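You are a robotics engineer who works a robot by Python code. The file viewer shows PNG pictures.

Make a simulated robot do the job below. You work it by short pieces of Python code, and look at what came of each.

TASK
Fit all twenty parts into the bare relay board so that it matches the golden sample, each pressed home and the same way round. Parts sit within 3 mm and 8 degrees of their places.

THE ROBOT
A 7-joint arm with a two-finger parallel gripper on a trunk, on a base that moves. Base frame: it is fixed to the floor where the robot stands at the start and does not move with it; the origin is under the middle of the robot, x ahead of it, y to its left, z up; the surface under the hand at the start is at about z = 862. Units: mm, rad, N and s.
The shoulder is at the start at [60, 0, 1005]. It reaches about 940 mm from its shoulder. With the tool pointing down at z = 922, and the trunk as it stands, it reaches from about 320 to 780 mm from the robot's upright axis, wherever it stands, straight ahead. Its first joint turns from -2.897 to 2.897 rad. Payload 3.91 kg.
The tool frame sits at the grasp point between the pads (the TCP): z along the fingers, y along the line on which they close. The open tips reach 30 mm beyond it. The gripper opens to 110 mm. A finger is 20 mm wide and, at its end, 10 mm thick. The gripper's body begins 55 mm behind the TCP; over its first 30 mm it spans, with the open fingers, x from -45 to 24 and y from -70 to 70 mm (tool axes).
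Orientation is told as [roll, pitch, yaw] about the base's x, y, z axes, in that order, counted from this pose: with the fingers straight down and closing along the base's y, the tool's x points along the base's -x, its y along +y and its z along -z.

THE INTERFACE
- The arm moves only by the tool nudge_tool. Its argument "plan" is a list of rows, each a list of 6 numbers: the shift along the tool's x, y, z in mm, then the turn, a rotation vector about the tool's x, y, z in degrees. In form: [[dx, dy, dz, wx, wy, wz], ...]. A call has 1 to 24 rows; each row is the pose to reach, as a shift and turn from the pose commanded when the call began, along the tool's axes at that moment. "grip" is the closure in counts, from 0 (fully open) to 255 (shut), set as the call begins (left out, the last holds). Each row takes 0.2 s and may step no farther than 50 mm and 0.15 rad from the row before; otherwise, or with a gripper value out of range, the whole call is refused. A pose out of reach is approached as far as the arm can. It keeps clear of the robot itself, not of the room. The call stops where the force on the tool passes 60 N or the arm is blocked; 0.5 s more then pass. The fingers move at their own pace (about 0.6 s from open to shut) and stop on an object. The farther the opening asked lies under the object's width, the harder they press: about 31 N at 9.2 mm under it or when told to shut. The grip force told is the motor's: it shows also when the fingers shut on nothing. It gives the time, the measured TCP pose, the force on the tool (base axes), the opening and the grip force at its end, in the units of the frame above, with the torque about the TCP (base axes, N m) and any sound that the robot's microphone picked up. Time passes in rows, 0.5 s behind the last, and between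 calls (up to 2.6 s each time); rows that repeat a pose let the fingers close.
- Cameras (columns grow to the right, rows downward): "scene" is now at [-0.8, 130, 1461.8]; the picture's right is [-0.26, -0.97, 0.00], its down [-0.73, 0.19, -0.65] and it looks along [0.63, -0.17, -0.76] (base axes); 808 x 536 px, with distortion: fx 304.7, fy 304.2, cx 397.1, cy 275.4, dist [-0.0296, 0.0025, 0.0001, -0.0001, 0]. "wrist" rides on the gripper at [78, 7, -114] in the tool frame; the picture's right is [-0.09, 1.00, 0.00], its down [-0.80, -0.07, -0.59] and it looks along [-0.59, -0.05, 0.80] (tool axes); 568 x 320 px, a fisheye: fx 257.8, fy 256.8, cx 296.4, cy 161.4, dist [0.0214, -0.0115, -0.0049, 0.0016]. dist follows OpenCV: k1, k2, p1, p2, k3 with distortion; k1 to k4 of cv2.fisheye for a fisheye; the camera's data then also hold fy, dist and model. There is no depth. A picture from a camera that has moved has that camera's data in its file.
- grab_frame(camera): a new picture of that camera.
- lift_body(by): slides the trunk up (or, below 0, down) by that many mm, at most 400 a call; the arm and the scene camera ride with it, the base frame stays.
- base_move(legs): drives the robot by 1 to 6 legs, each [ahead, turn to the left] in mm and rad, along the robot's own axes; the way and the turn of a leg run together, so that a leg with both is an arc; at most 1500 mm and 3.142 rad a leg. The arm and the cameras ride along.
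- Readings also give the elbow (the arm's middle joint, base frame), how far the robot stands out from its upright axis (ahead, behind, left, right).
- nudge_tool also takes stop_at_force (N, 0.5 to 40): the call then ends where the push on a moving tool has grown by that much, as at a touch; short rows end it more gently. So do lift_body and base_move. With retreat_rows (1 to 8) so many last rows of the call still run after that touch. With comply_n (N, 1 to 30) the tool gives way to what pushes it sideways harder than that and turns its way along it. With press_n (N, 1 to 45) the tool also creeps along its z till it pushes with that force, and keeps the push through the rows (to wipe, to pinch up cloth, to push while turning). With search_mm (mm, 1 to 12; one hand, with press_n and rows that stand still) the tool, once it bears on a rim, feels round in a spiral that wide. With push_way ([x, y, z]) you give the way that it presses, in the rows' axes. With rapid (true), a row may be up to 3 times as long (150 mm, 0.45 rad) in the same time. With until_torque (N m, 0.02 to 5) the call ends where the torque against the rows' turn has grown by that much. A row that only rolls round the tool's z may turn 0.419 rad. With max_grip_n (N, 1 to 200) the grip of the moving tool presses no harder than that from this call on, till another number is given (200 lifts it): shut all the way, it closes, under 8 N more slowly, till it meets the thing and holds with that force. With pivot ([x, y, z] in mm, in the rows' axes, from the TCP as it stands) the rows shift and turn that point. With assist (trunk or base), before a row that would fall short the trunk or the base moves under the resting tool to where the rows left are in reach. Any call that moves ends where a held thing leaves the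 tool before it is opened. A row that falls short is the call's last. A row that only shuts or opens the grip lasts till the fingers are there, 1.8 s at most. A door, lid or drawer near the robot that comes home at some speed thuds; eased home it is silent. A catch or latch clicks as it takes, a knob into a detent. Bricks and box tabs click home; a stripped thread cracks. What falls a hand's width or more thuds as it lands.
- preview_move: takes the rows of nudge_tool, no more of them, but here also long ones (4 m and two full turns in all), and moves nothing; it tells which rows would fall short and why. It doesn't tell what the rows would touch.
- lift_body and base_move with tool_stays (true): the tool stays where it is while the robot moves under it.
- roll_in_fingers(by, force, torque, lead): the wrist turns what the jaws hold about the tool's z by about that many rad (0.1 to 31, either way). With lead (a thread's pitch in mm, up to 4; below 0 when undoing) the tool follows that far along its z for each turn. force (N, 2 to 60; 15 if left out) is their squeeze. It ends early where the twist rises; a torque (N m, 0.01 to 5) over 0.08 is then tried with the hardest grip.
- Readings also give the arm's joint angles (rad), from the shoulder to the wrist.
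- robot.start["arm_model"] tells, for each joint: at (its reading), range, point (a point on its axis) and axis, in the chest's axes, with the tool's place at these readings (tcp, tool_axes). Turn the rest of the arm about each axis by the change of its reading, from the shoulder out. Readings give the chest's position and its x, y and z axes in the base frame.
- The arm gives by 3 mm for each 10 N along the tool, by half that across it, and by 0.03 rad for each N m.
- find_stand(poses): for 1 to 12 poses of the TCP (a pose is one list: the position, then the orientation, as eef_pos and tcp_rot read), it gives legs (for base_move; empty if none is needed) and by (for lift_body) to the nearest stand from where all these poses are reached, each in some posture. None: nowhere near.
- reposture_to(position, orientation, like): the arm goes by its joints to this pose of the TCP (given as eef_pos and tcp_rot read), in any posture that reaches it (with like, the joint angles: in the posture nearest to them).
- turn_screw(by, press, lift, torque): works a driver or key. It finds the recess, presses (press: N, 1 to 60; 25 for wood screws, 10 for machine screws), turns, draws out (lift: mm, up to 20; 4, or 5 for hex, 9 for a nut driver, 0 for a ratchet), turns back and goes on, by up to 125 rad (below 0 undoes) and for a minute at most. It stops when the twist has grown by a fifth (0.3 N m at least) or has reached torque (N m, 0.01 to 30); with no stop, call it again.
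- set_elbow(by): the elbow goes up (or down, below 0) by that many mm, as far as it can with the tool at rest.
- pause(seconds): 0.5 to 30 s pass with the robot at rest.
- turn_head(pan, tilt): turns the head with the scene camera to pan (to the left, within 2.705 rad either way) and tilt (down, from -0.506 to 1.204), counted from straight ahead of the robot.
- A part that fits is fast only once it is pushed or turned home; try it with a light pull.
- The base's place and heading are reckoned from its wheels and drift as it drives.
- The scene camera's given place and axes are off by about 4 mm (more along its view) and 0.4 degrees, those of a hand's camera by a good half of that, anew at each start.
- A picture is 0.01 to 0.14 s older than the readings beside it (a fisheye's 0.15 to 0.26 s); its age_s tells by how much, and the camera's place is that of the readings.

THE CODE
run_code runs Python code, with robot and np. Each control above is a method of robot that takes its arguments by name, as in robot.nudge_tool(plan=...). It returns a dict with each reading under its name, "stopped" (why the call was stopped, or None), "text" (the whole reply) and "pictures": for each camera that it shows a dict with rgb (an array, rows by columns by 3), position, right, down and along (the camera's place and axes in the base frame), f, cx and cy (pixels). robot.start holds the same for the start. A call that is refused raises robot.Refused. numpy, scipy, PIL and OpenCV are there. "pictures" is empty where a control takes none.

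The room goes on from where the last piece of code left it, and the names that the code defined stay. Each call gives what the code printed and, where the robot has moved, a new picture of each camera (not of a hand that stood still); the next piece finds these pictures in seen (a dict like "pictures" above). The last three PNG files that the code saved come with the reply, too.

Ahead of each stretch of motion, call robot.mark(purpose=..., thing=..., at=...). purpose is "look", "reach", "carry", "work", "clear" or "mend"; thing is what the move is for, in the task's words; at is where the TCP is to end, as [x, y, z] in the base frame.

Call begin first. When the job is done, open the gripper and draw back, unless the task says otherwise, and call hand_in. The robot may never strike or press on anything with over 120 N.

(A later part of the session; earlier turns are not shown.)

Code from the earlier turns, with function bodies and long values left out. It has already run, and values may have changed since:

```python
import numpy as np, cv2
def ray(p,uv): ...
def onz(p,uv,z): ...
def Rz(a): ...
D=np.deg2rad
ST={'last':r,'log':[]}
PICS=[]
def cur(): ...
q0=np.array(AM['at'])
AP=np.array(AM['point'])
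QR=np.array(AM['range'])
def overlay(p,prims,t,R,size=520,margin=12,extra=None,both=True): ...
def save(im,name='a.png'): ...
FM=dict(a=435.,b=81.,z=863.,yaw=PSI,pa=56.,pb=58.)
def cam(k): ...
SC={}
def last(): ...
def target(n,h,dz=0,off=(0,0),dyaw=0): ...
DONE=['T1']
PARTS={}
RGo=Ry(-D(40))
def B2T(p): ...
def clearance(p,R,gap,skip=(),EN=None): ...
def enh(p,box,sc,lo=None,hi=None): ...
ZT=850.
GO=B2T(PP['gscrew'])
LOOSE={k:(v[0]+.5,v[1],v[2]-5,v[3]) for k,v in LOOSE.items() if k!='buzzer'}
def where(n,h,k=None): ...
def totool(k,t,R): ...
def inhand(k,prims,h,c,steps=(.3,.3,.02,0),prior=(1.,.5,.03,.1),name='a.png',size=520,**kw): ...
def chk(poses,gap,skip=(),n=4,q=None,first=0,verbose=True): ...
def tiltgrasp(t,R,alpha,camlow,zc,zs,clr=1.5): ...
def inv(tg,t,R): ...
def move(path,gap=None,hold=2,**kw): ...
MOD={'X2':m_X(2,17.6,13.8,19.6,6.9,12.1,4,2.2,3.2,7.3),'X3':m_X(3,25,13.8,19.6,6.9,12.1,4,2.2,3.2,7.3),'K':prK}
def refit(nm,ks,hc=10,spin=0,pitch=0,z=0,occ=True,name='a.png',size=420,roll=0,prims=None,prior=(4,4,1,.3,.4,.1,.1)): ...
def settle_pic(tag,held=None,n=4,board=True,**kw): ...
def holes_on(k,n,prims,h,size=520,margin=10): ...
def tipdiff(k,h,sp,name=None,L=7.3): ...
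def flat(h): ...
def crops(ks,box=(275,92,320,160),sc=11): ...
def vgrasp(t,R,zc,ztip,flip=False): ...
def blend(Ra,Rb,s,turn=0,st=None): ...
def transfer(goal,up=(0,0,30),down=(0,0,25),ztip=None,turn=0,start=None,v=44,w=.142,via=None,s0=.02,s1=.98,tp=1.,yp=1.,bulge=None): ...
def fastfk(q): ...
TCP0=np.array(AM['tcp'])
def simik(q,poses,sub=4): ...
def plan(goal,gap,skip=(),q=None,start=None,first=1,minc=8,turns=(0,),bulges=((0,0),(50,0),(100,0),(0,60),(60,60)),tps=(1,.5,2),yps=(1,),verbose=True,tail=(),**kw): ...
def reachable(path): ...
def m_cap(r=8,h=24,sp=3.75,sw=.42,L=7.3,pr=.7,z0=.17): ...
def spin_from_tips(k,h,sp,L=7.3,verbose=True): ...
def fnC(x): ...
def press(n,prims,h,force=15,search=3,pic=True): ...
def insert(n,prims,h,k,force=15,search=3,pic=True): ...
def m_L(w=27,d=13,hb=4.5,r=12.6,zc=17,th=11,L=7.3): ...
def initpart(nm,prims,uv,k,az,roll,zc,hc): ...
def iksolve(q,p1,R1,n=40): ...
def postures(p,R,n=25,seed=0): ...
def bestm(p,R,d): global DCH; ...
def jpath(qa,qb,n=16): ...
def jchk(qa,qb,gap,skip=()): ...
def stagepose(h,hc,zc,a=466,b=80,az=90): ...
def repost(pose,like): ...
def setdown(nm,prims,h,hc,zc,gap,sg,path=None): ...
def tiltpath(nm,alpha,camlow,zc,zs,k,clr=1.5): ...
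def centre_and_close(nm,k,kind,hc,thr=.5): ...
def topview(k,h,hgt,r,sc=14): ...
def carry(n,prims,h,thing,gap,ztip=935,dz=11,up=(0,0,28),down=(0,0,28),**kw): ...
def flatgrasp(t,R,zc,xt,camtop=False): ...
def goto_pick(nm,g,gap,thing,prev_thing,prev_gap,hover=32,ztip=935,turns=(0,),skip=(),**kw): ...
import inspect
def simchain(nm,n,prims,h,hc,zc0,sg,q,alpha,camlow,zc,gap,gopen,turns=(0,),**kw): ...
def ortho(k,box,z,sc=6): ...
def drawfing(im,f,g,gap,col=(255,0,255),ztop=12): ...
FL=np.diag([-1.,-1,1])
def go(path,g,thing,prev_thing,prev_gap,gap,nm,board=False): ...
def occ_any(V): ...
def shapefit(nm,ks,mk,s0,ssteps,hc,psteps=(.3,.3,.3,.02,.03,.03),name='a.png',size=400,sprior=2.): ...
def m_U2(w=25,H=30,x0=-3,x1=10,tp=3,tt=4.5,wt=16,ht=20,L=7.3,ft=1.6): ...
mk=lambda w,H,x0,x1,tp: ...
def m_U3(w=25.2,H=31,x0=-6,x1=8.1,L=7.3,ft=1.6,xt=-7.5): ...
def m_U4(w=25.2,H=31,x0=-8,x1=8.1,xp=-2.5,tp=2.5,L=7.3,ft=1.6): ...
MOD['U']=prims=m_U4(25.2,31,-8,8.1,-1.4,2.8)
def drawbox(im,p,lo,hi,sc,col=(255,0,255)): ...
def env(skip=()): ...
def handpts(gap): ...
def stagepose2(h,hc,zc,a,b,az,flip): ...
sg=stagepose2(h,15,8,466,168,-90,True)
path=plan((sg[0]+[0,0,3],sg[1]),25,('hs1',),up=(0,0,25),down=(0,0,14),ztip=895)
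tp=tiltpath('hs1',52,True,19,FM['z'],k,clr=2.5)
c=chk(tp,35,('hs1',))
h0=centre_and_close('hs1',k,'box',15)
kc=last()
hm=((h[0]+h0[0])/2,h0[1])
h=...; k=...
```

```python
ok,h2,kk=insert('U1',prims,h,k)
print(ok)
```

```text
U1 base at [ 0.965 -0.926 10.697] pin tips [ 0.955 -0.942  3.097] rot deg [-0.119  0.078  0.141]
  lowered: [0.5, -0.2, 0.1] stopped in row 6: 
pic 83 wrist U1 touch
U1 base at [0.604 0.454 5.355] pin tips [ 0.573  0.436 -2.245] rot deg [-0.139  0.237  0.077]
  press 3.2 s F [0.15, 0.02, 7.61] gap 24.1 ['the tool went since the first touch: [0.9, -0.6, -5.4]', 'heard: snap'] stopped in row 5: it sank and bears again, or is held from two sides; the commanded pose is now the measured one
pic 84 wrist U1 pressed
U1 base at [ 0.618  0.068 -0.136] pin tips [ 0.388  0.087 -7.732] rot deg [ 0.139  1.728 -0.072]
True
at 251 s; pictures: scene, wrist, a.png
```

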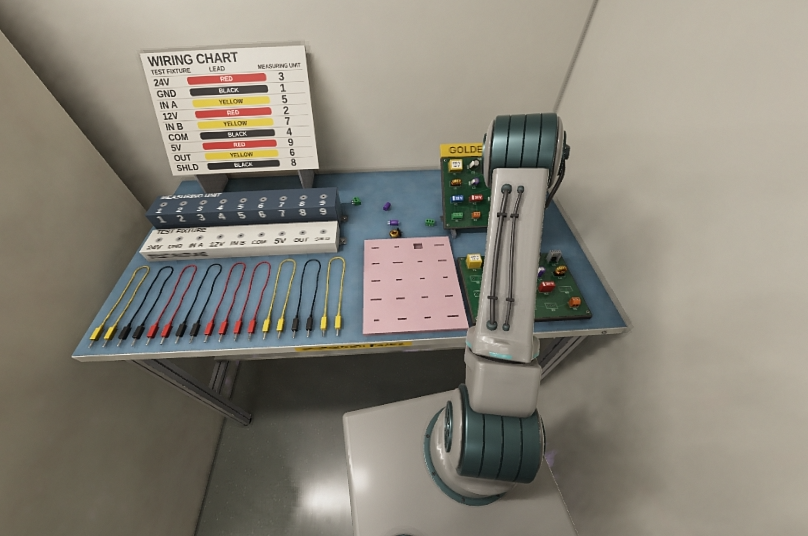

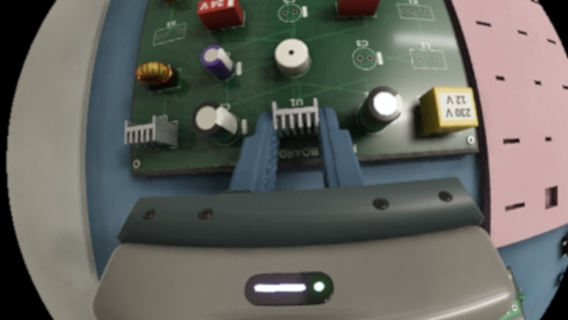

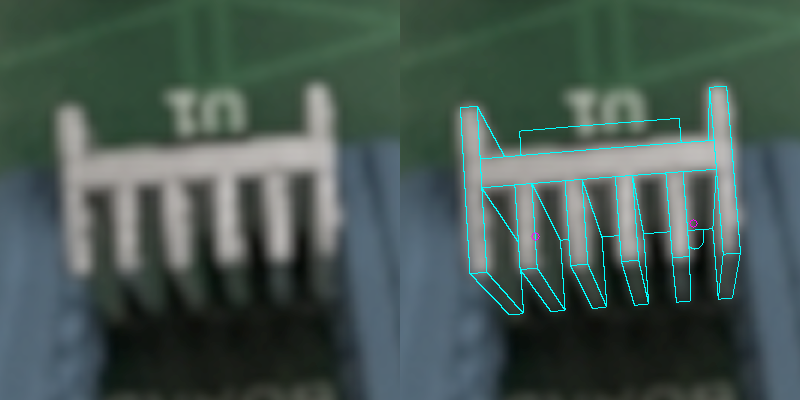

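```python
DONE.append('U1')
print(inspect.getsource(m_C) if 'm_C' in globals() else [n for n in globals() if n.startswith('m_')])
i1=refit('purple2',[76,77,57,58,79,7],hc=12,spin=.04,name=None)
i2=refit('purple3',[76,77,57,79,7],hc=12,spin=.04,name=None,prior=(6,6,1,.3,.8,.1,.1))
i2=refit('purple3',[76,77,57,79,7],hc=12,spin=.04,name=None,prior=(6,6,1,.3,.8,.1,.1))
PARTS['toroid1']['prims']=MOD['L']
i3=refit('toroid1',[76,79,57,58,7],hc=17,z=.3,pitch=.03,name=None)
i4=refit('green1',[76,77,58,7],hc=10,name=None)
save(np.vstack([i1,i2]),'a.png'); save(np.vstack([i3,i4]),'b.png')
```

```text
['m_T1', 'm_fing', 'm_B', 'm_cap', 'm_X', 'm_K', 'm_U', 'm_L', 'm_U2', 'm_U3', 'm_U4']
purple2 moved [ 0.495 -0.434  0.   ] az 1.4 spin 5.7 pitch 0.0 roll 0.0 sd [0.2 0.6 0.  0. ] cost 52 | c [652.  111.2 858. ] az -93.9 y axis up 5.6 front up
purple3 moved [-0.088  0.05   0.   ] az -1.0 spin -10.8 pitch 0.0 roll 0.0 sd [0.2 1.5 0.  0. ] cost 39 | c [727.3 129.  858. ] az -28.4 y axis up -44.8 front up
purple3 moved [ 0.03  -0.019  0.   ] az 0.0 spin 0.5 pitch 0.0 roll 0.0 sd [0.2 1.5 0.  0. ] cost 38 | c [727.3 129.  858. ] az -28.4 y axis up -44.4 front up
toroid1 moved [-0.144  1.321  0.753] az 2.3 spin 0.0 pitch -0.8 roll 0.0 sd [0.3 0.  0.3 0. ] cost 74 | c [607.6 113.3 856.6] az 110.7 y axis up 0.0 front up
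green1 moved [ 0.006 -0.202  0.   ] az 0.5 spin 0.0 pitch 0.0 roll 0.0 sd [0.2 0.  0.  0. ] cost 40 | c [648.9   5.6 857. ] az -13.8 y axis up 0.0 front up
at 251 s; pictures: a.png, b.png
```

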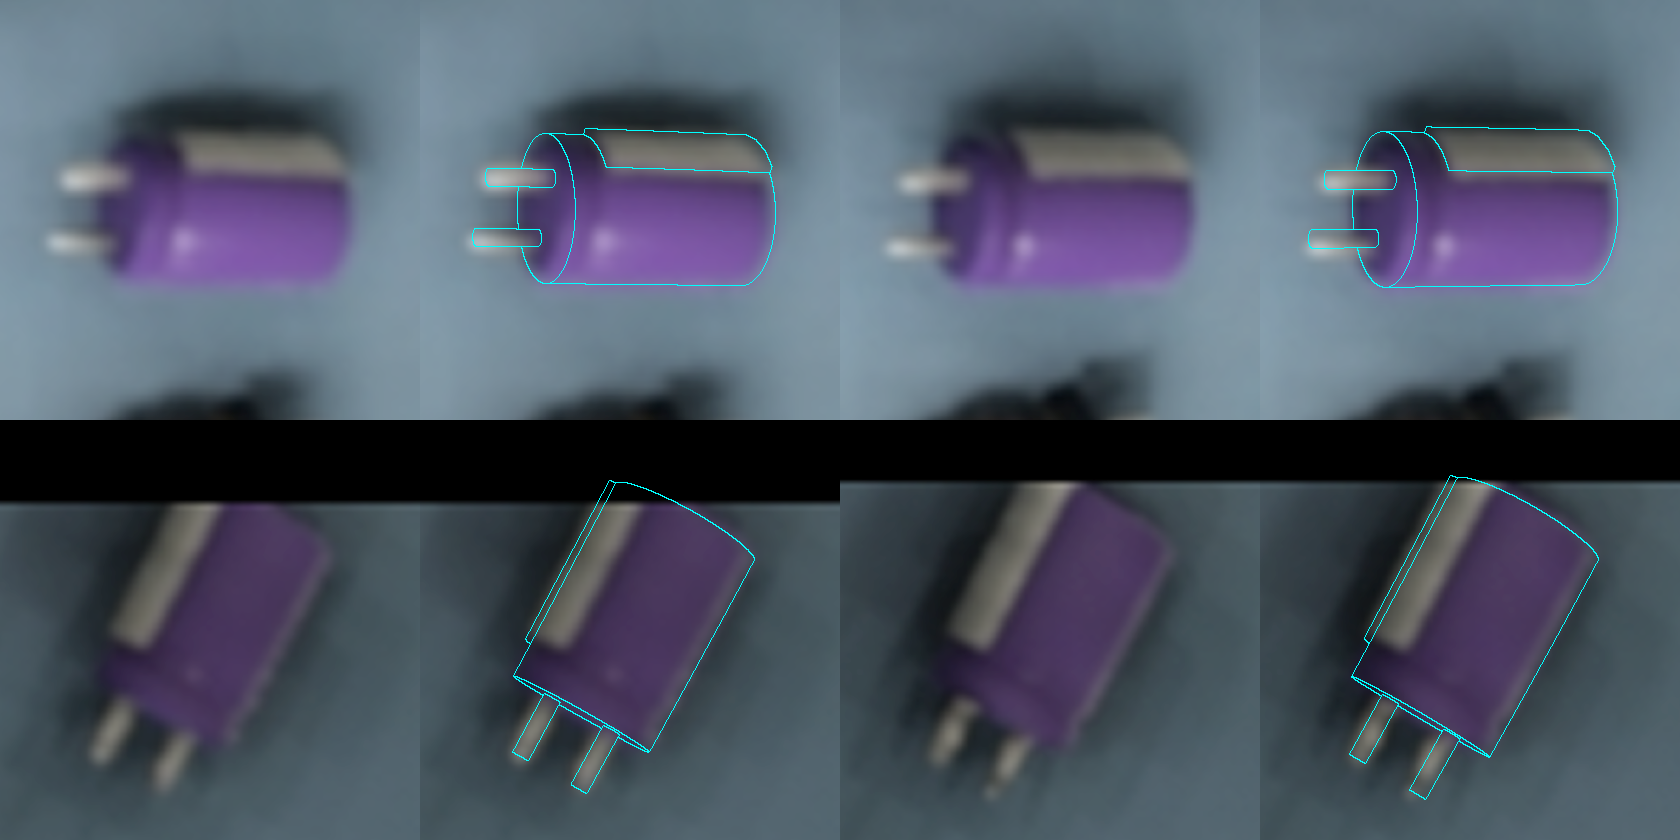

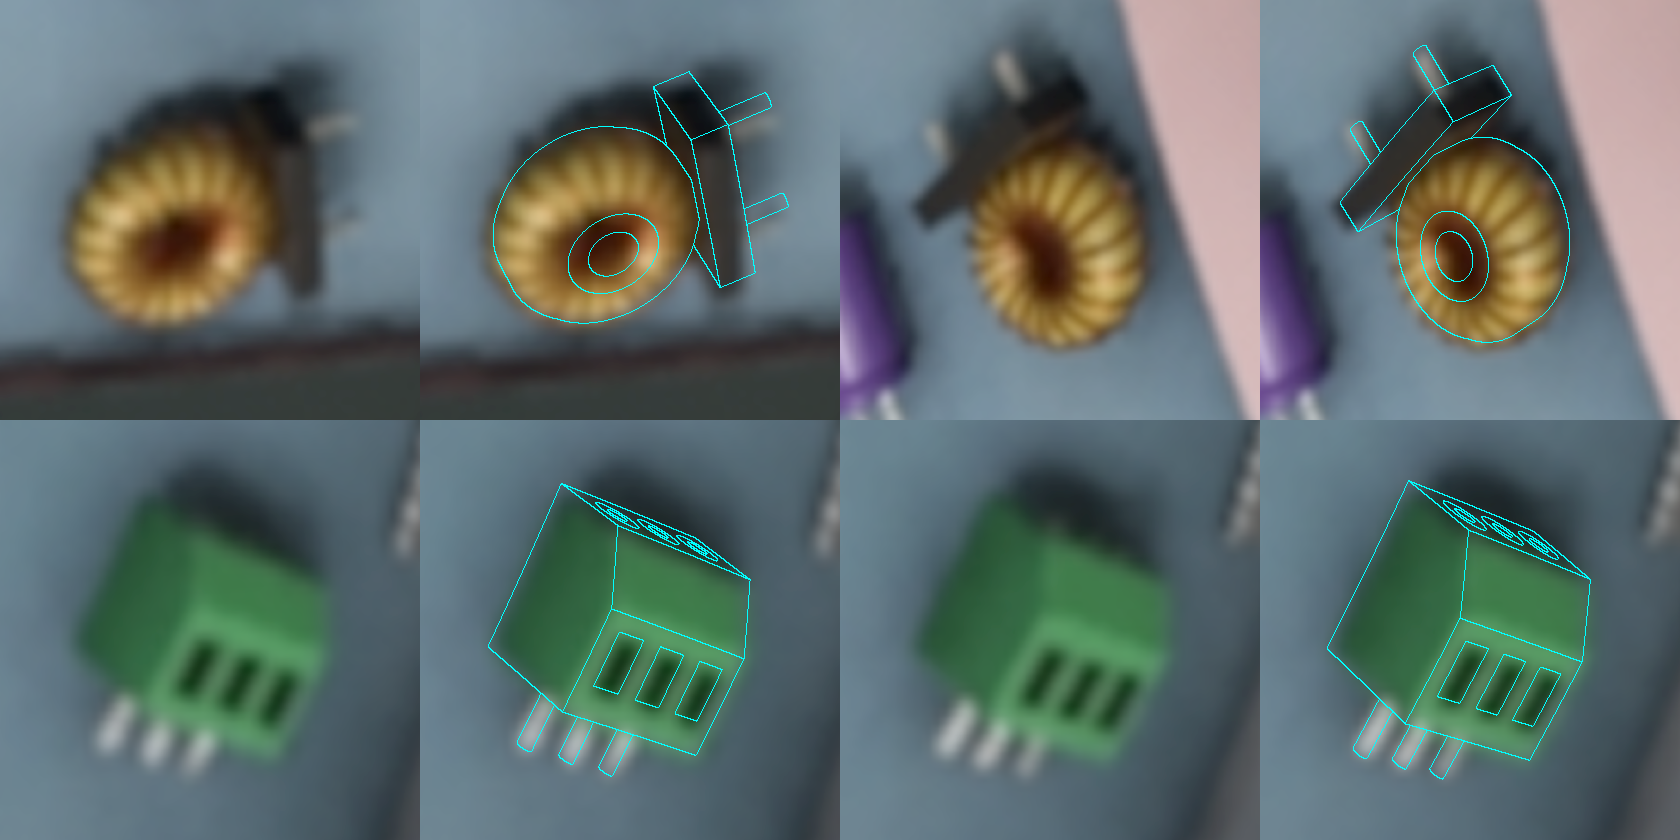

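```python
P_=PARTS['purple3']; R_0=P_['R'].copy(); t_0=P_['t'].copy()
ims=[]
for d in (30,45,60):
    P_.update(t=t_0.copy(),R=R_0@Rz(D(d)))
    ims.append(refit('purple3',[76,79,77,57,7],hc=12,spin=.04,name=None,prior=(6,6,1,.3,.8,.1,.1),size=350))
save(np.vstack(ims),'a.png')
P_=PARTS['toroid1']; c=P_['t']+P_['R']@[0,0,17]; P_['R']=Rz(D(-8))@P_['R']; P_['t']=c-P_['R']@[0,0,17]
for i in range(2): i3=refit('toroid1',[76,79,57,58,7],hc=17,z=.3,pitch=.03,spin=.03,name=None,prior=(4,4,2,.3,.4,.2,.1))
save(np.vstack([i3,np.hstack([overlay(cam(j),P_['prims'],P_['t'],P_['R'],size=420,margin=7) for j in (57,58)])]),'b.png')
```

```text
purple3 moved [-0.066 -0.096  0.   ] az -0.5 spin 19.4 pitch 0.0 roll 0.0 sd [0.2 0.5 0.  0. ] cost 29 | c [727.2 128.9 858. ] az -28.9 y axis up 5.0 front up
purple3 moved [-0.016 -0.099  0.   ] az -0.4 spin 4.6 pitch 0.0 roll 0.0 sd [0.2 0.6 0.  0. ] cost 28 | c [727.3 128.9 858. ] az -28.8 y axis up 5.2 front up
purple3 moved [-0.062 -0.087  0.   ] az -0.5 spin -10.5 pitch 0.0 roll 0.0 sd [0.2 0.5 0.  0. ] cost 28 | c [727.2 128.9 858. ] az -28.9 y axis up 5.1 front up
toroid1 moved [ 0.031 -0.007 -0.072] az 6.8 spin -0.9 pitch -0.9 roll 0.0 sd [0.3 0.4 0.4 0. ] cost 76 | c [607.6 113.3 856.5] az 109.5 y axis up -0.9 front up
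toroid1 moved [-0.     0.018  0.052] az 0.9 spin -0.7 pitch 1.0 roll 0.0 sd [0.3 0.4 0.3 0. ] cost 75 | c [607.6 113.3 856.5] az 110.4 y axis up -1.5 front up
at 251 s; pictures: a.png, b.png
```

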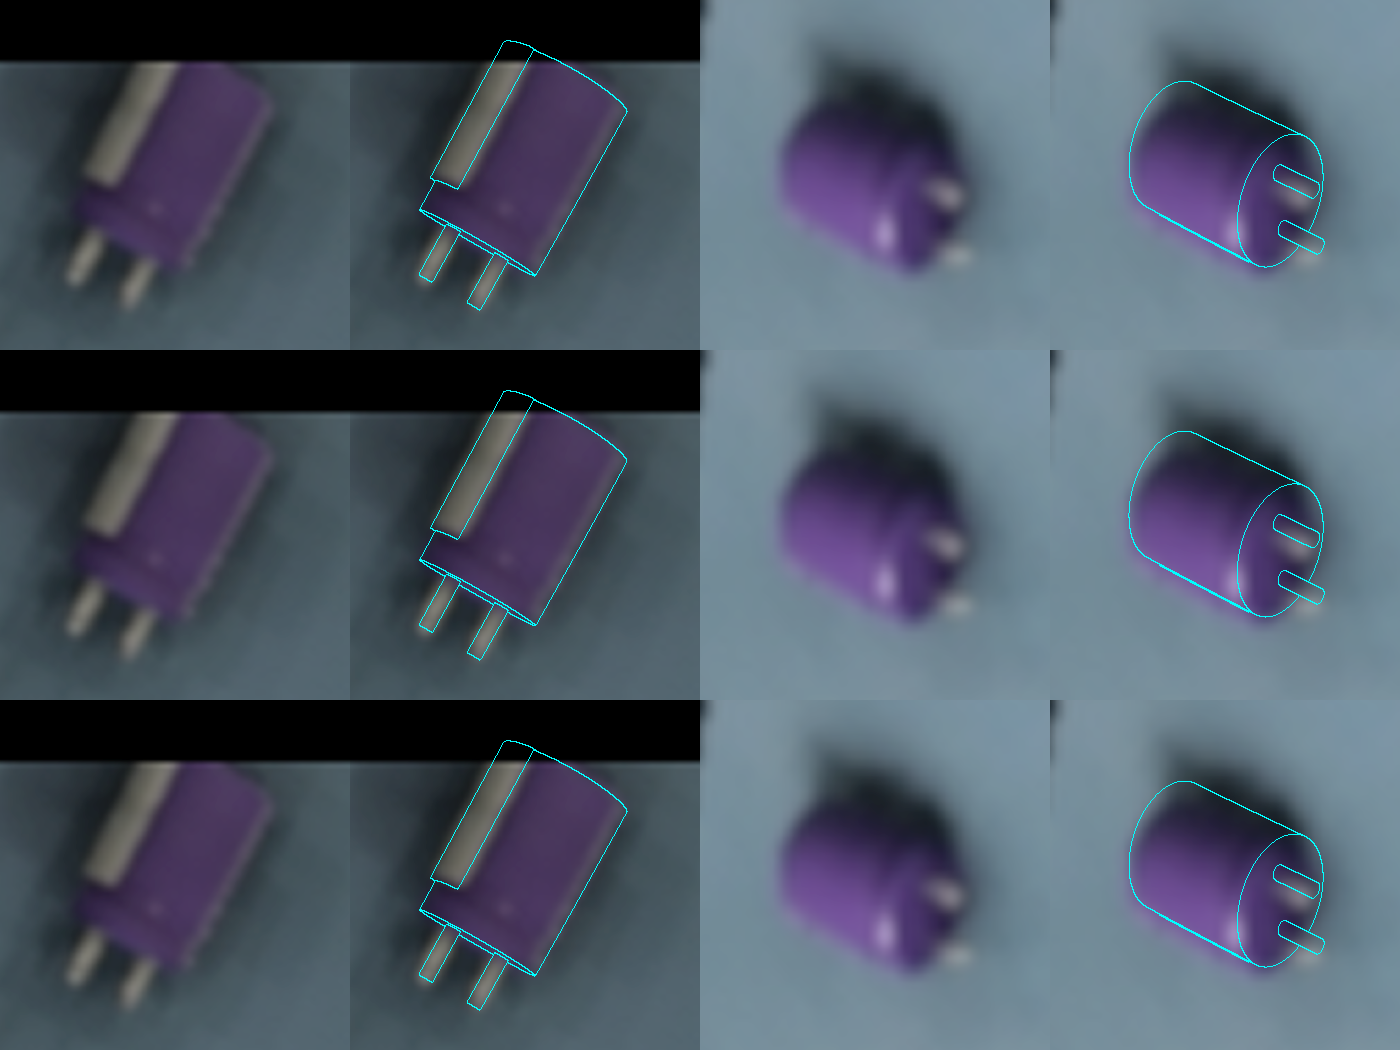

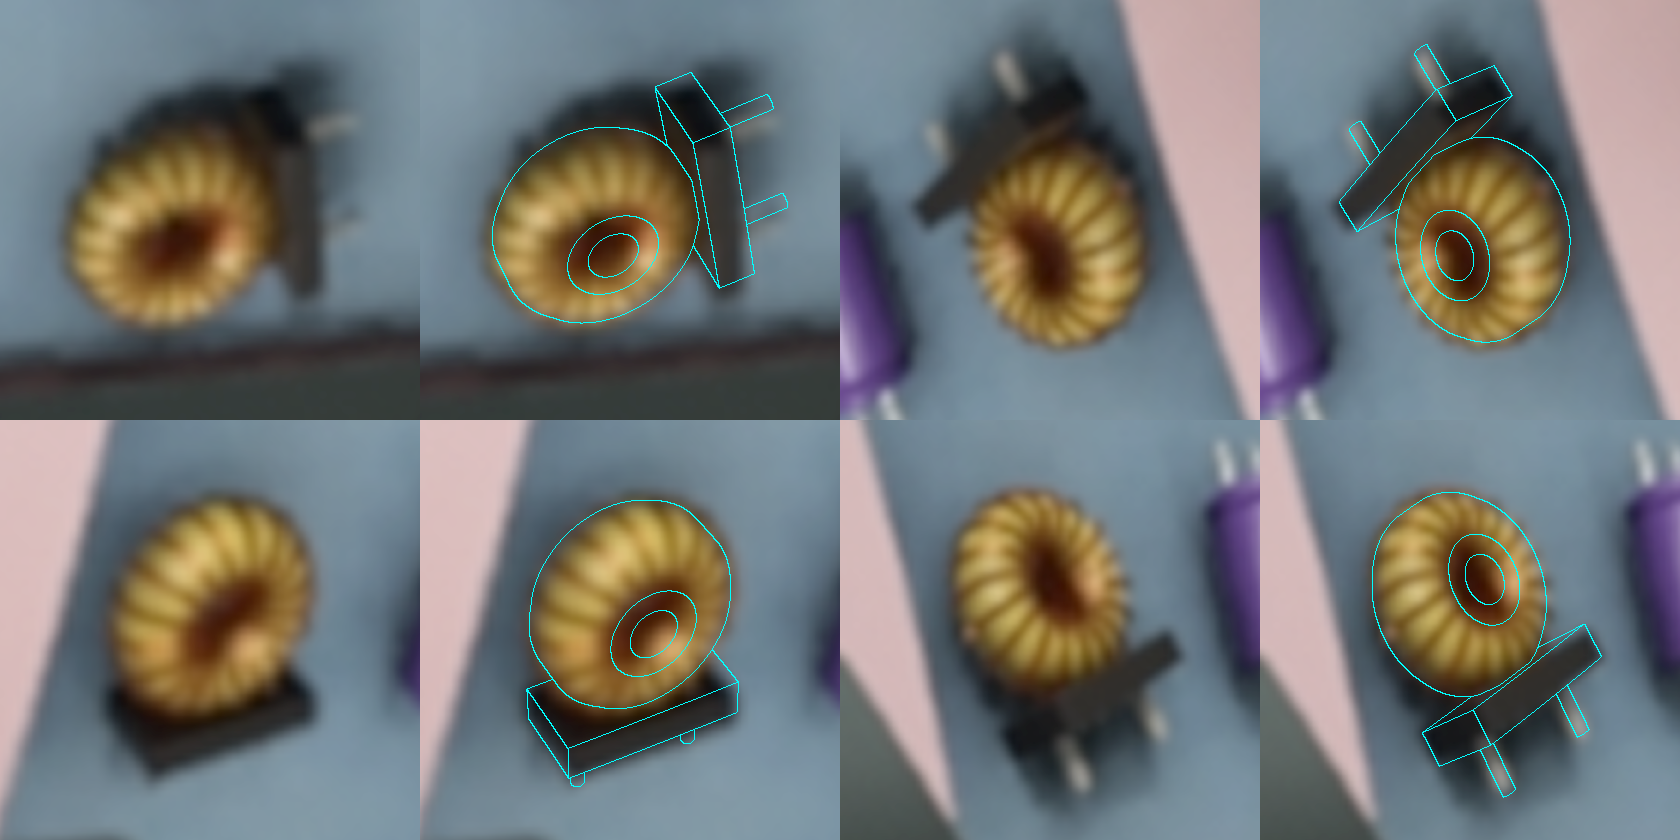

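```python
import io,contextlib,time
def quiet(f,*a,**k):
    with contextlib.redirect_stdout(io.StringIO()): return f(*a,**k)
def simjob(nm,n,q,g,hc,zc0,gap,gopen,stage,alpha=57,camlow=False,zc=16,flip=False,turns=(0,),sym=False):
    """from the closed pick pose g: stage, tilt, carry. returns rows, margins, clearances, q, end pose"""
    t,R=PARTS[nm]['t'],PARTS[nm]['R']; h=inv(g,t,R)
    sg=stagepose2(h,hc,zc0,*stage,flip)
    pb=quiet(plan,(sg[0]+[0,0,3],sg[1]),gap,(nm,),q=q,start=g,up=(0,0,25),down=(0,0,14),ztip=895,bulges=((0,0),),tps=(1,)); m=[chk.mar]; q=chk.q
    t=sg[0]+sg[1]@h[0]; R=sg[1]@h[1]
    tp=[tiltgrasp(t,R,alpha*s,camlow,hc+(zc-hc)*s,FM['z'],1.5) for s in np.linspace(0,1,9)]
    quiet(chk,tp,gopen,(nm,),q=q); m.append(chk.mar); q=chk.q; c=[min(o for o in chk.o if o[1]!='finger')[:3]]
    h2=flat(inv(tp[-1],t,R@FL if sym else R)); tg=target(n,h2,11)
    pa=quiet(plan,tg,gap,(nm,),q=q,start=tp[-1],up=(0,0,28),down=(0,0,28),ztip=935,turns=turns,tail=[target(n,h2,0)]); c.append(chk.o[0][:3])
    dq=np.abs(np.diff([s[0] for s in simik(q,pa)],axis=0)).max()
    q=simik(chk.q,[target(n,h2,0)])[-1][0]; m+=[chk.mar,np.minimum(q-QR[:,0],QR[:,1]-q).min()]
    print(' ',nm,n,stage,'rows',len(pb),len(pa),'mar',np.round(m,2),'dq %.2f'%dq,c,'q',q.round(2))
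    return q,target(n,h2,0)
t0=time.time()
t,R=PARTS['purple2']['t'],PARTS['purple2']['R']; g=vgrasp(t,R,13,ZT+3); p,Rc=cur()
print(clearance(*g,24,('purple2',))[:3])
for dz in(-150,):
    DCH=np.zeros(3)
    pre=(g[0]+[0,0,32-dz],g[1])
    pa=plan(pre,32,('purple2',),up=-Rc[:,2]*8+[0,0,34],down=(0,0,0),turns=(0,)); q=chk.q
    DCH=np.array([0,0,dz*1.]); q=simik(q,[g])[-1][0]; print(dz,q)
    for stage in((466,150,-90),(410,150,-90),(520,150,-90),(330,110,0),(355,140,-45),(466,0,90)):
        simjob('purple2','C3',q,g,12,8,14.5,24,stage)
DCH=np.zeros(3); print(time.time()-t0)
```

```text
[(-0.6, 'finger', 'toroid1'), (3.0, 'finger', 'table'), (41.6, 'finger', 'foam')]
plan: turn 0 bulge (50, 0) tp 0.5 yp 1 score 2.9
clear 15 rows [(44.2, 'finger', 'C1', 1), (44.2, 'finger', 'U1', 1), (48.9, 'finger', 'C2', 1), (57.5, 'finger', 'gL1', 7)] arm [(77.4, 'arm', 'gC2', 1)] 
   q end [-0.315  0.661 -0.517  1.132  0.312  1.423  1.622] min margin 0.25 (j6) elbow [ 312.   62. 1286.] max dq 0.18
-150 [-0.323  0.674 -0.512  1.204  0.319  1.342  1.611]
  purple2 C3 (466, 150, -90) rows 7 18 mar [0.61 0.48 0.23 0.21] dq 0.16 [(18.4, 'body', 'foam'), (16.1, 'finger', 'board')] q [-0.41 -0.35 -0.89  2.35 -0.15  0.47 -0.27]
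  purple2 C3 (410, 150, -90) rows 8 18 mar [0.54 0.31 0.23 0.21] dq 0.14 [(18.4, 'body', 'foam'), (16.1, 'finger', 'board')] q [-0.56 -0.43 -0.98  2.35 -0.37  0.5  -0.06]
  purple2 C3 (520, 150, -90) rows 6 18 mar [0.61 0.61 0.23 0.21] dq 0.19 [(18.4, 'body', 'foam'), (16.1, 'finger', 'board')] q [-0.3  -0.31 -0.81  2.35 -0.01  0.47 -0.4 ]
  purple2 C3 (330, 110, 0) rows 13 13 mar [0.31 0.11 0.07 0.21] dq 0.19 [(18.4, 'body', 'foam'), (16.1, 'finger', 'board')] q [-0.33 -0.32 -0.84  2.35 -0.05  0.47 -0.36]
  purple2 C3 (355, 140, -45) rows 9 15 mar [0.39 0.25 0.23 0.21] dq 0.16 [(18.4, 'body', 'foam'), (16.1, 'finger', 'board')] q [-0.45 -0.37 -0.92  2.35 -0.21  0.48 -0.21]
  purple2 C3 (466, 0, 90) rows 23 19 mar [-1.25 -1.56 -1.83 -1.77] dq 0.11 [(18.4, 'body', 'foam'), (16.1, 'finger', 'board')] q [-1.05  0.57 -2.09  2.35  1.18  1.03  4.78]
13.739752054214478
at 251 s; pictures: none, as the robot has not moved
```

```python
def tri(obs):
    A=np.zeros((3,3));b=np.zeros(3);L=[]
    for p,uv in obs:
        d=ray(p,np.array(uv,float)[None])[0]; d=d/np.linalg.norm(d); M=np.eye(3)-np.outer(d,d); A+=M; b+=M@p['position']; L.append((M,p['position']))
    X=np.linalg.solve(A,b); return B2T(X).round(1),[round(float(np.linalg.norm(M@(X-o))),1) for M,o in L]
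print('SC' , SC if not isinstance(SC,dict) else SC.keys())
S=PICS[63]
save(enh(S,(125,35,345,235),5),'a.png')
save(enh(PICS[2],(470,60,568,300),5),'b.png')
save(enh(PICS[7],(440,130,568,320),6),'c.png')
```

```text
SC dict_keys([1, 'last'])
at 251 s; pictures: a.png, b.png, c.png
```

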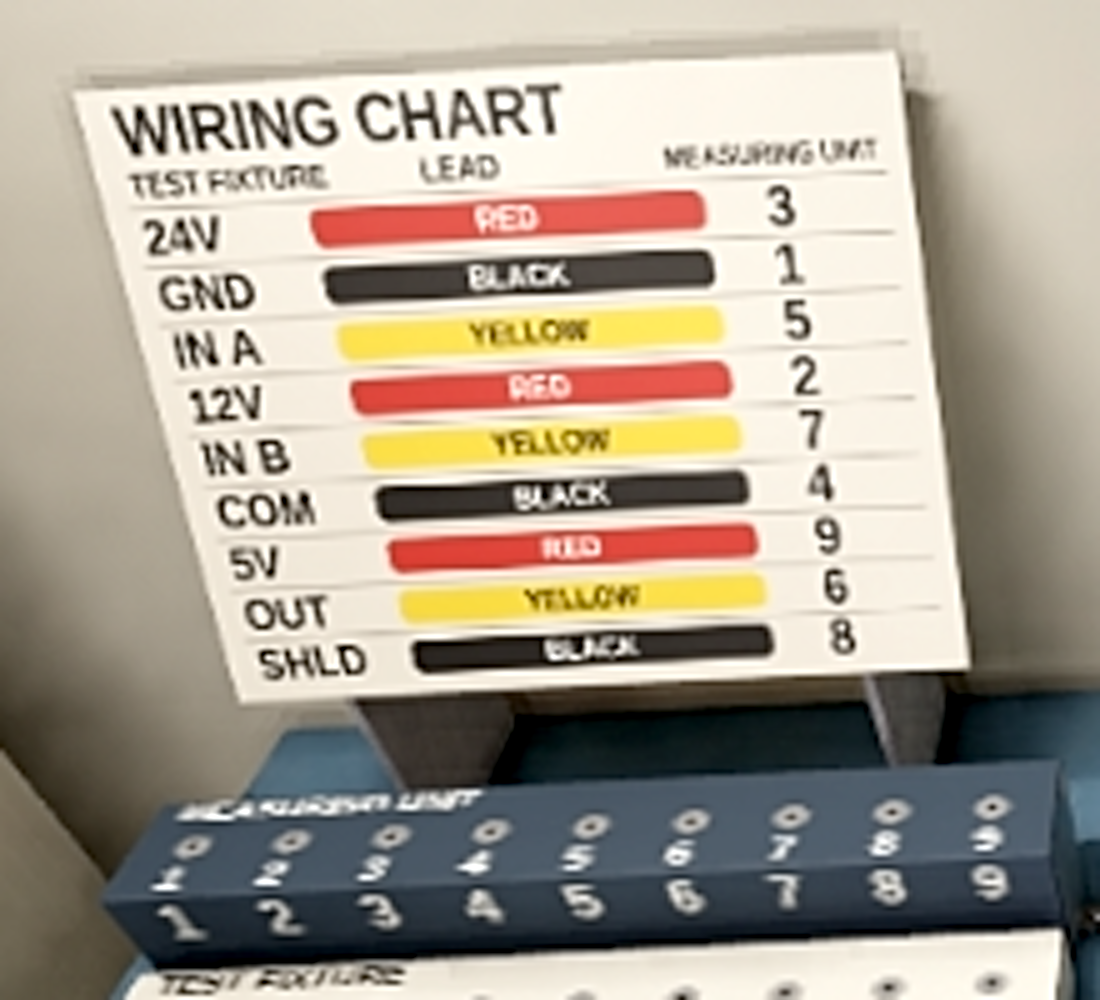

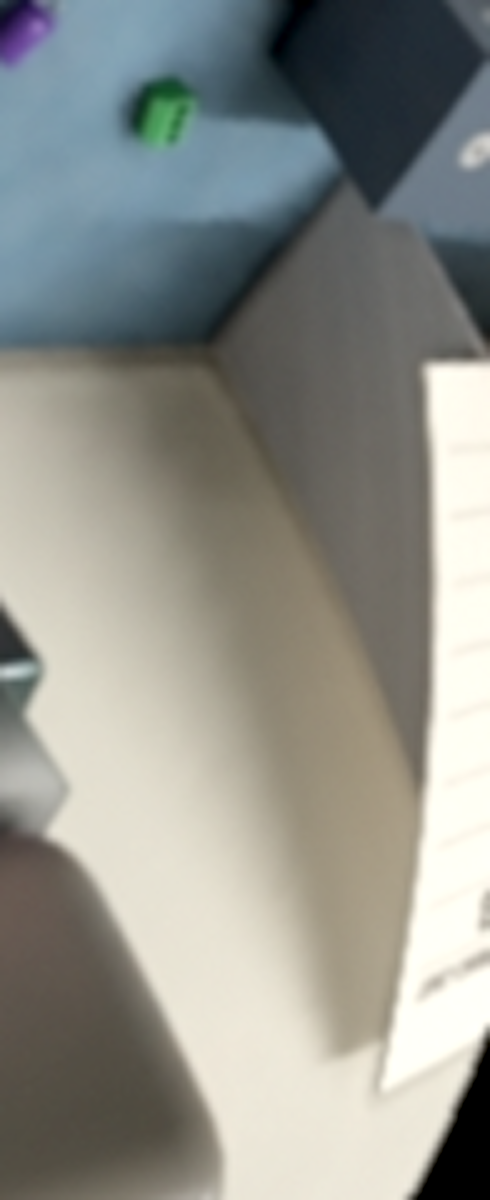

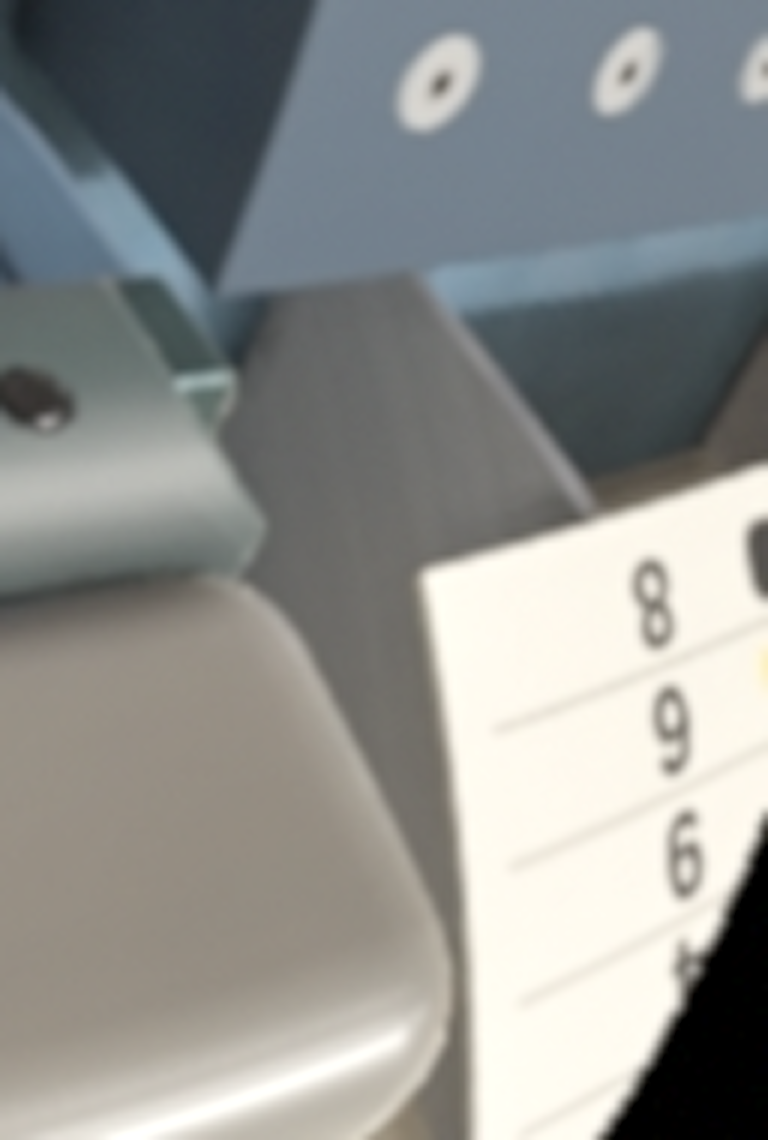

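```python
def px(x0,y0,sc,u,v): return (x0+(u+.5)/sc-.5,y0+(v+.5)/sc-.5)
Sx=lambda u,v:px(125,35,5,u,v); P2=lambda u,v:px(470,60,5,u,v); P7=lambda u,v:px(440,130,6,u,v)
print('BR',tri([(S,Sx(970,668)),(cam(2),P2(425,365)),(cam(7),P7(422,572))]))
print('TR',tri([(S,Sx(897,50)),(cam(2),P2(385,1090))]))
print('support back foot',B2T(onz(cam(2),np.array(P2(212,348)),850)),'front foot (76)',B2T(onz(cam(76),np.array(px(0,0,5,375,93)),850)),B2T(onz(cam(76),np.array(px(0,0,5,190,158)),850)))
print('unit back top corner',tri([(S,Sx(1058,762)),(cam(2),P2(378,208)),(cam(7),P7(218,295)),(cam(76),px(0,0,5,625,325))]))
print('unit back foot',B2T(onz(cam(76),np.array(px(0,0,5,960,155)),850)))
for u,v in((240,703),(75,92)):
    print([B2T(onz(S,np.array(Sx(u,v)),z)).round().tolist() for z in(980,990,1000,1010,1240,1260,1280)])
print('orange',tri([(cam(76),(77,46.5)),(cam(77),(54,61))]))
```

```text
BR (array([762.7, 306.6, 976.8]), [1.3, 3.4, 4.3])
TR (array([ 907.7,  307.7, 1230.9]), [3.3, 3.3])
support back foot [931.765 379.579 850.   ] front foot (76) [776.024 377.145 850.   ] [786.935 435.724 850.   ]
unit back top corner (array([727.4, 265.5, 936.6]), [5.7, 4.2, 4.2, 4.5])
unit back foot [731.343 271.466 850.   ]
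[[756.0, 711.0, 980.0], [740.0, 699.0, 990.0], [724.0, 687.0, 1000.0], [708.0, 675.0, 1010.0], [335.0, 398.0, 1240.0], [303.0, 373.0, 1260.0], [270.0, 349.0, 1280.0]]
[[1928.0, 1355.0, 980.0], [1888.0, 1330.0, 990.0], [1847.0, 1304.0, 1000.0], [1806.0, 1279.0, 1010.0], [871.0, 692.0, 1240.0], [790.0, 641.0, 1260.0], [708.0, 590.0, 1280.0]]
orange (array([750.1, 364.9, 867.6]), [0.1, 0.1])
at 251 s; pictures: none, as the robot has not moved
```

```python
print(AP,TCP0,q0); p,R,pts,axs=fastfk(np.array([0,1.57,0,0.05,0,0,0])); print(pts.round(),p)
print(GO,RGo)
ims=[]
for j,box_ in((9,(470,190,568,300)),(10,(470,190,568,300)),(49,(0,180,98,290)),(57,(470,200,568,310))):
    ims.append(enh(PICS[j],box_,6))
save(np.hstack(ims[:2]),'a.png'); save(np.hstack(ims[2:]),'b.png')
save(enh(S,(420,130,570,250),7),'c.png')
```

```text
[[  60.     0.  -159.9]
 [  60.     0.     0.1]
 [  50.4    1.7  113.6]
 [  63.7   -6.4  381.9]
 [ 175.   -44.7  392.6]
 [ 394.2 -119.1  337.3]
 [ 394.2 -119.1  267.3]] [ 394.2 -119.1  132.3] [ 0.185 -0.086 -0.146  1.89  -0.013  1.336 -0.327]
[[  60.   -0.  846.]
 [  60.   -0. 1006.]
 [ 174.   -0. 1006.]
 [ 440.   -0.  969.]
 [ 553.   -0. 1001.]
 [ 791.   -0.  989.]
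 [ 861.   -0.  986.]] [995.805  -0.453 979.245]
[598.635 -35.649 888.533] [[ 0.766 -0.    -0.643]
 [ 0.     1.    -0.   ]
 [ 0.643  0.     0.766]]
at 251 s; pictures: a.png, b.png, c.png
```

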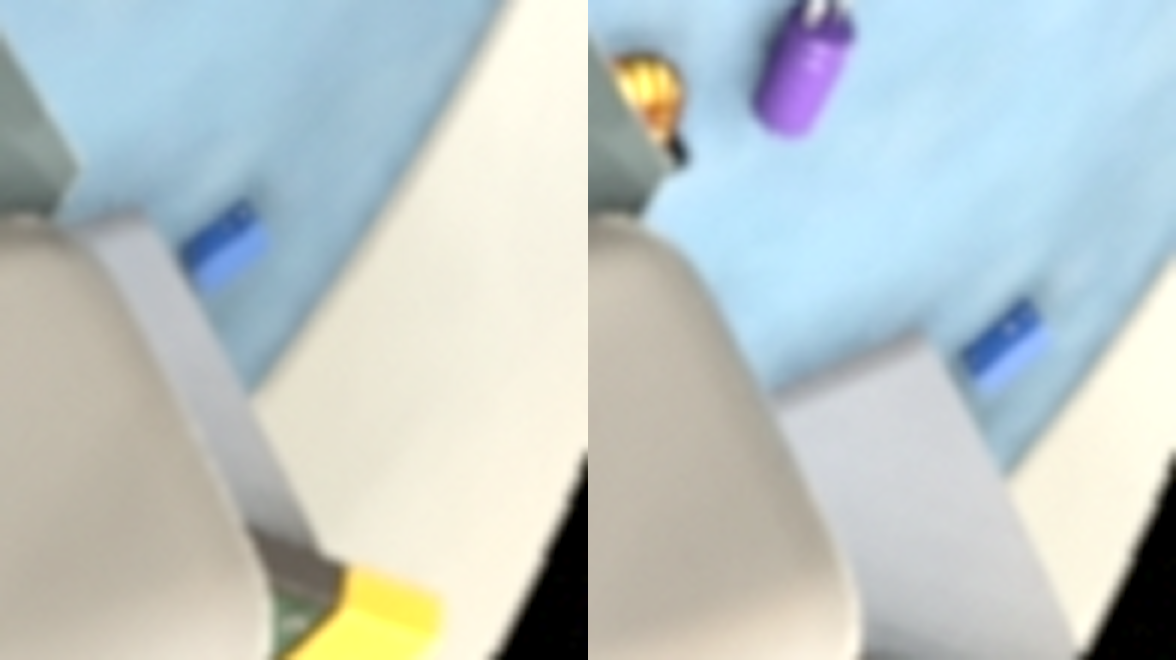

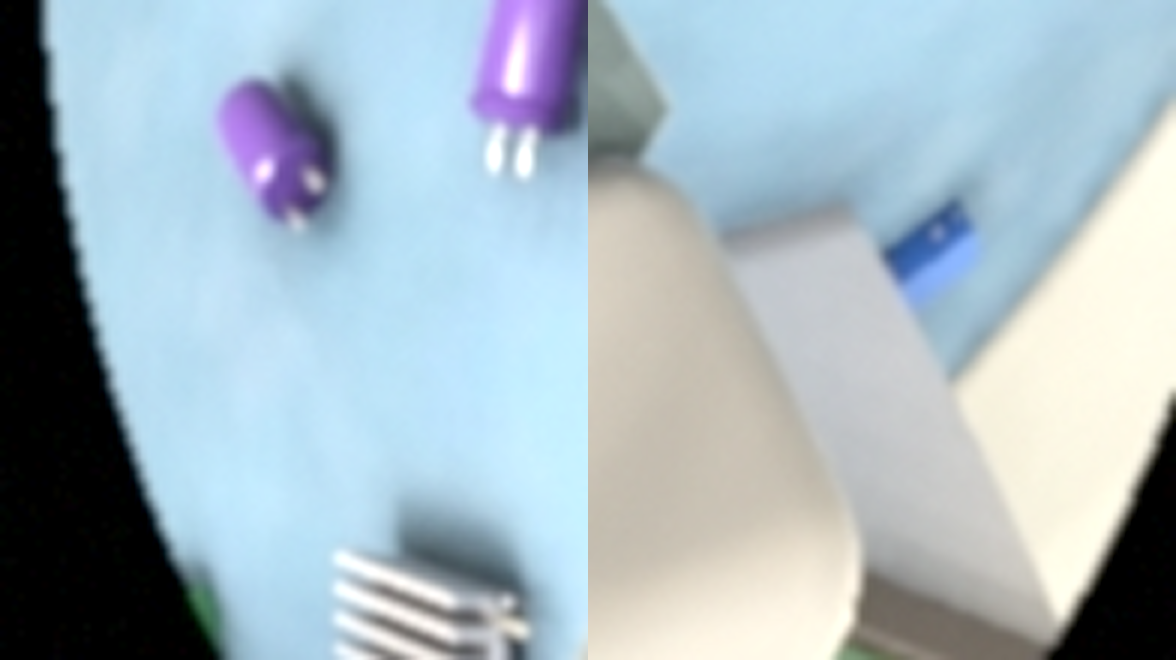

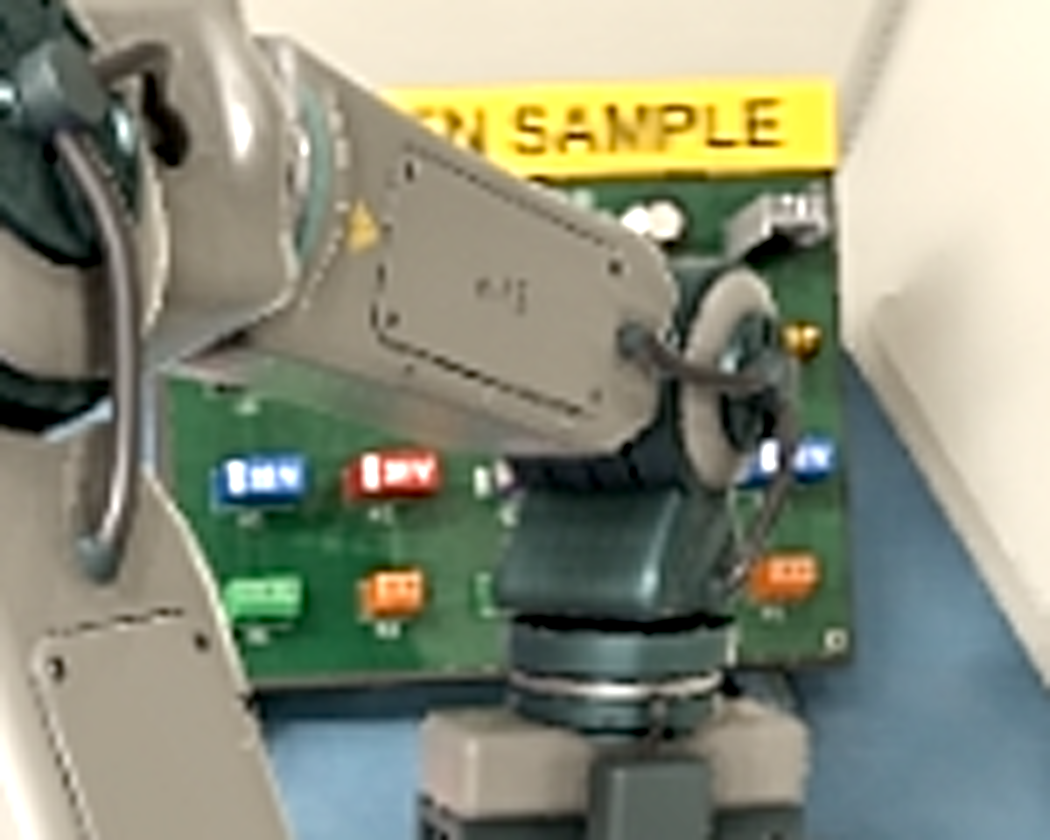

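```python
ims=[PICS[j]['rgb'] for j in (1,3,4,5)]
save(np.vstack([np.hstack(ims[:2]),np.hstack(ims[2:])]),'a.png')
save(np.hstack([PICS[8]['rgb'],PICS[16]['rgb']]),'b.png')
print([l['stands out'] for l in ST['log'] if 'stands out' in l][:3], np.min([l['stands out'] for l in ST['log'] if 'stands out' in l],0))
for j in(1,3,4,5,8,16): print(j,PICS[j]['position'],PICS[j]['along'])
```

```text
[[599.0, 250.0, 258.0, 321.0], [599.0, 250.0, 262.0, 321.0], [599.0, 250.0, 258.0, 321.0]] [297. 250. 258. 258.]
1 [  -0.8  130.  1461.8] [ 0.628 -0.166 -0.76 ]
3 [  -0.9  130.1 1461.8] [ 0.628 -0.166 -0.76 ]
4 [ -97.   210.3 1445. ] [-0.147  0.431 -0.89 ]
5 [-102.9   91.9 1445.1] [-0.189 -0.414 -0.89 ]
8 [  -1.6  134.9 1459. ] [ 0.609 -0.125 -0.783]
16 [  -2.   134.8 1458.8] [ 0.609 -0.125 -0.783]
at 251 s; pictures: a.png, b.png
```

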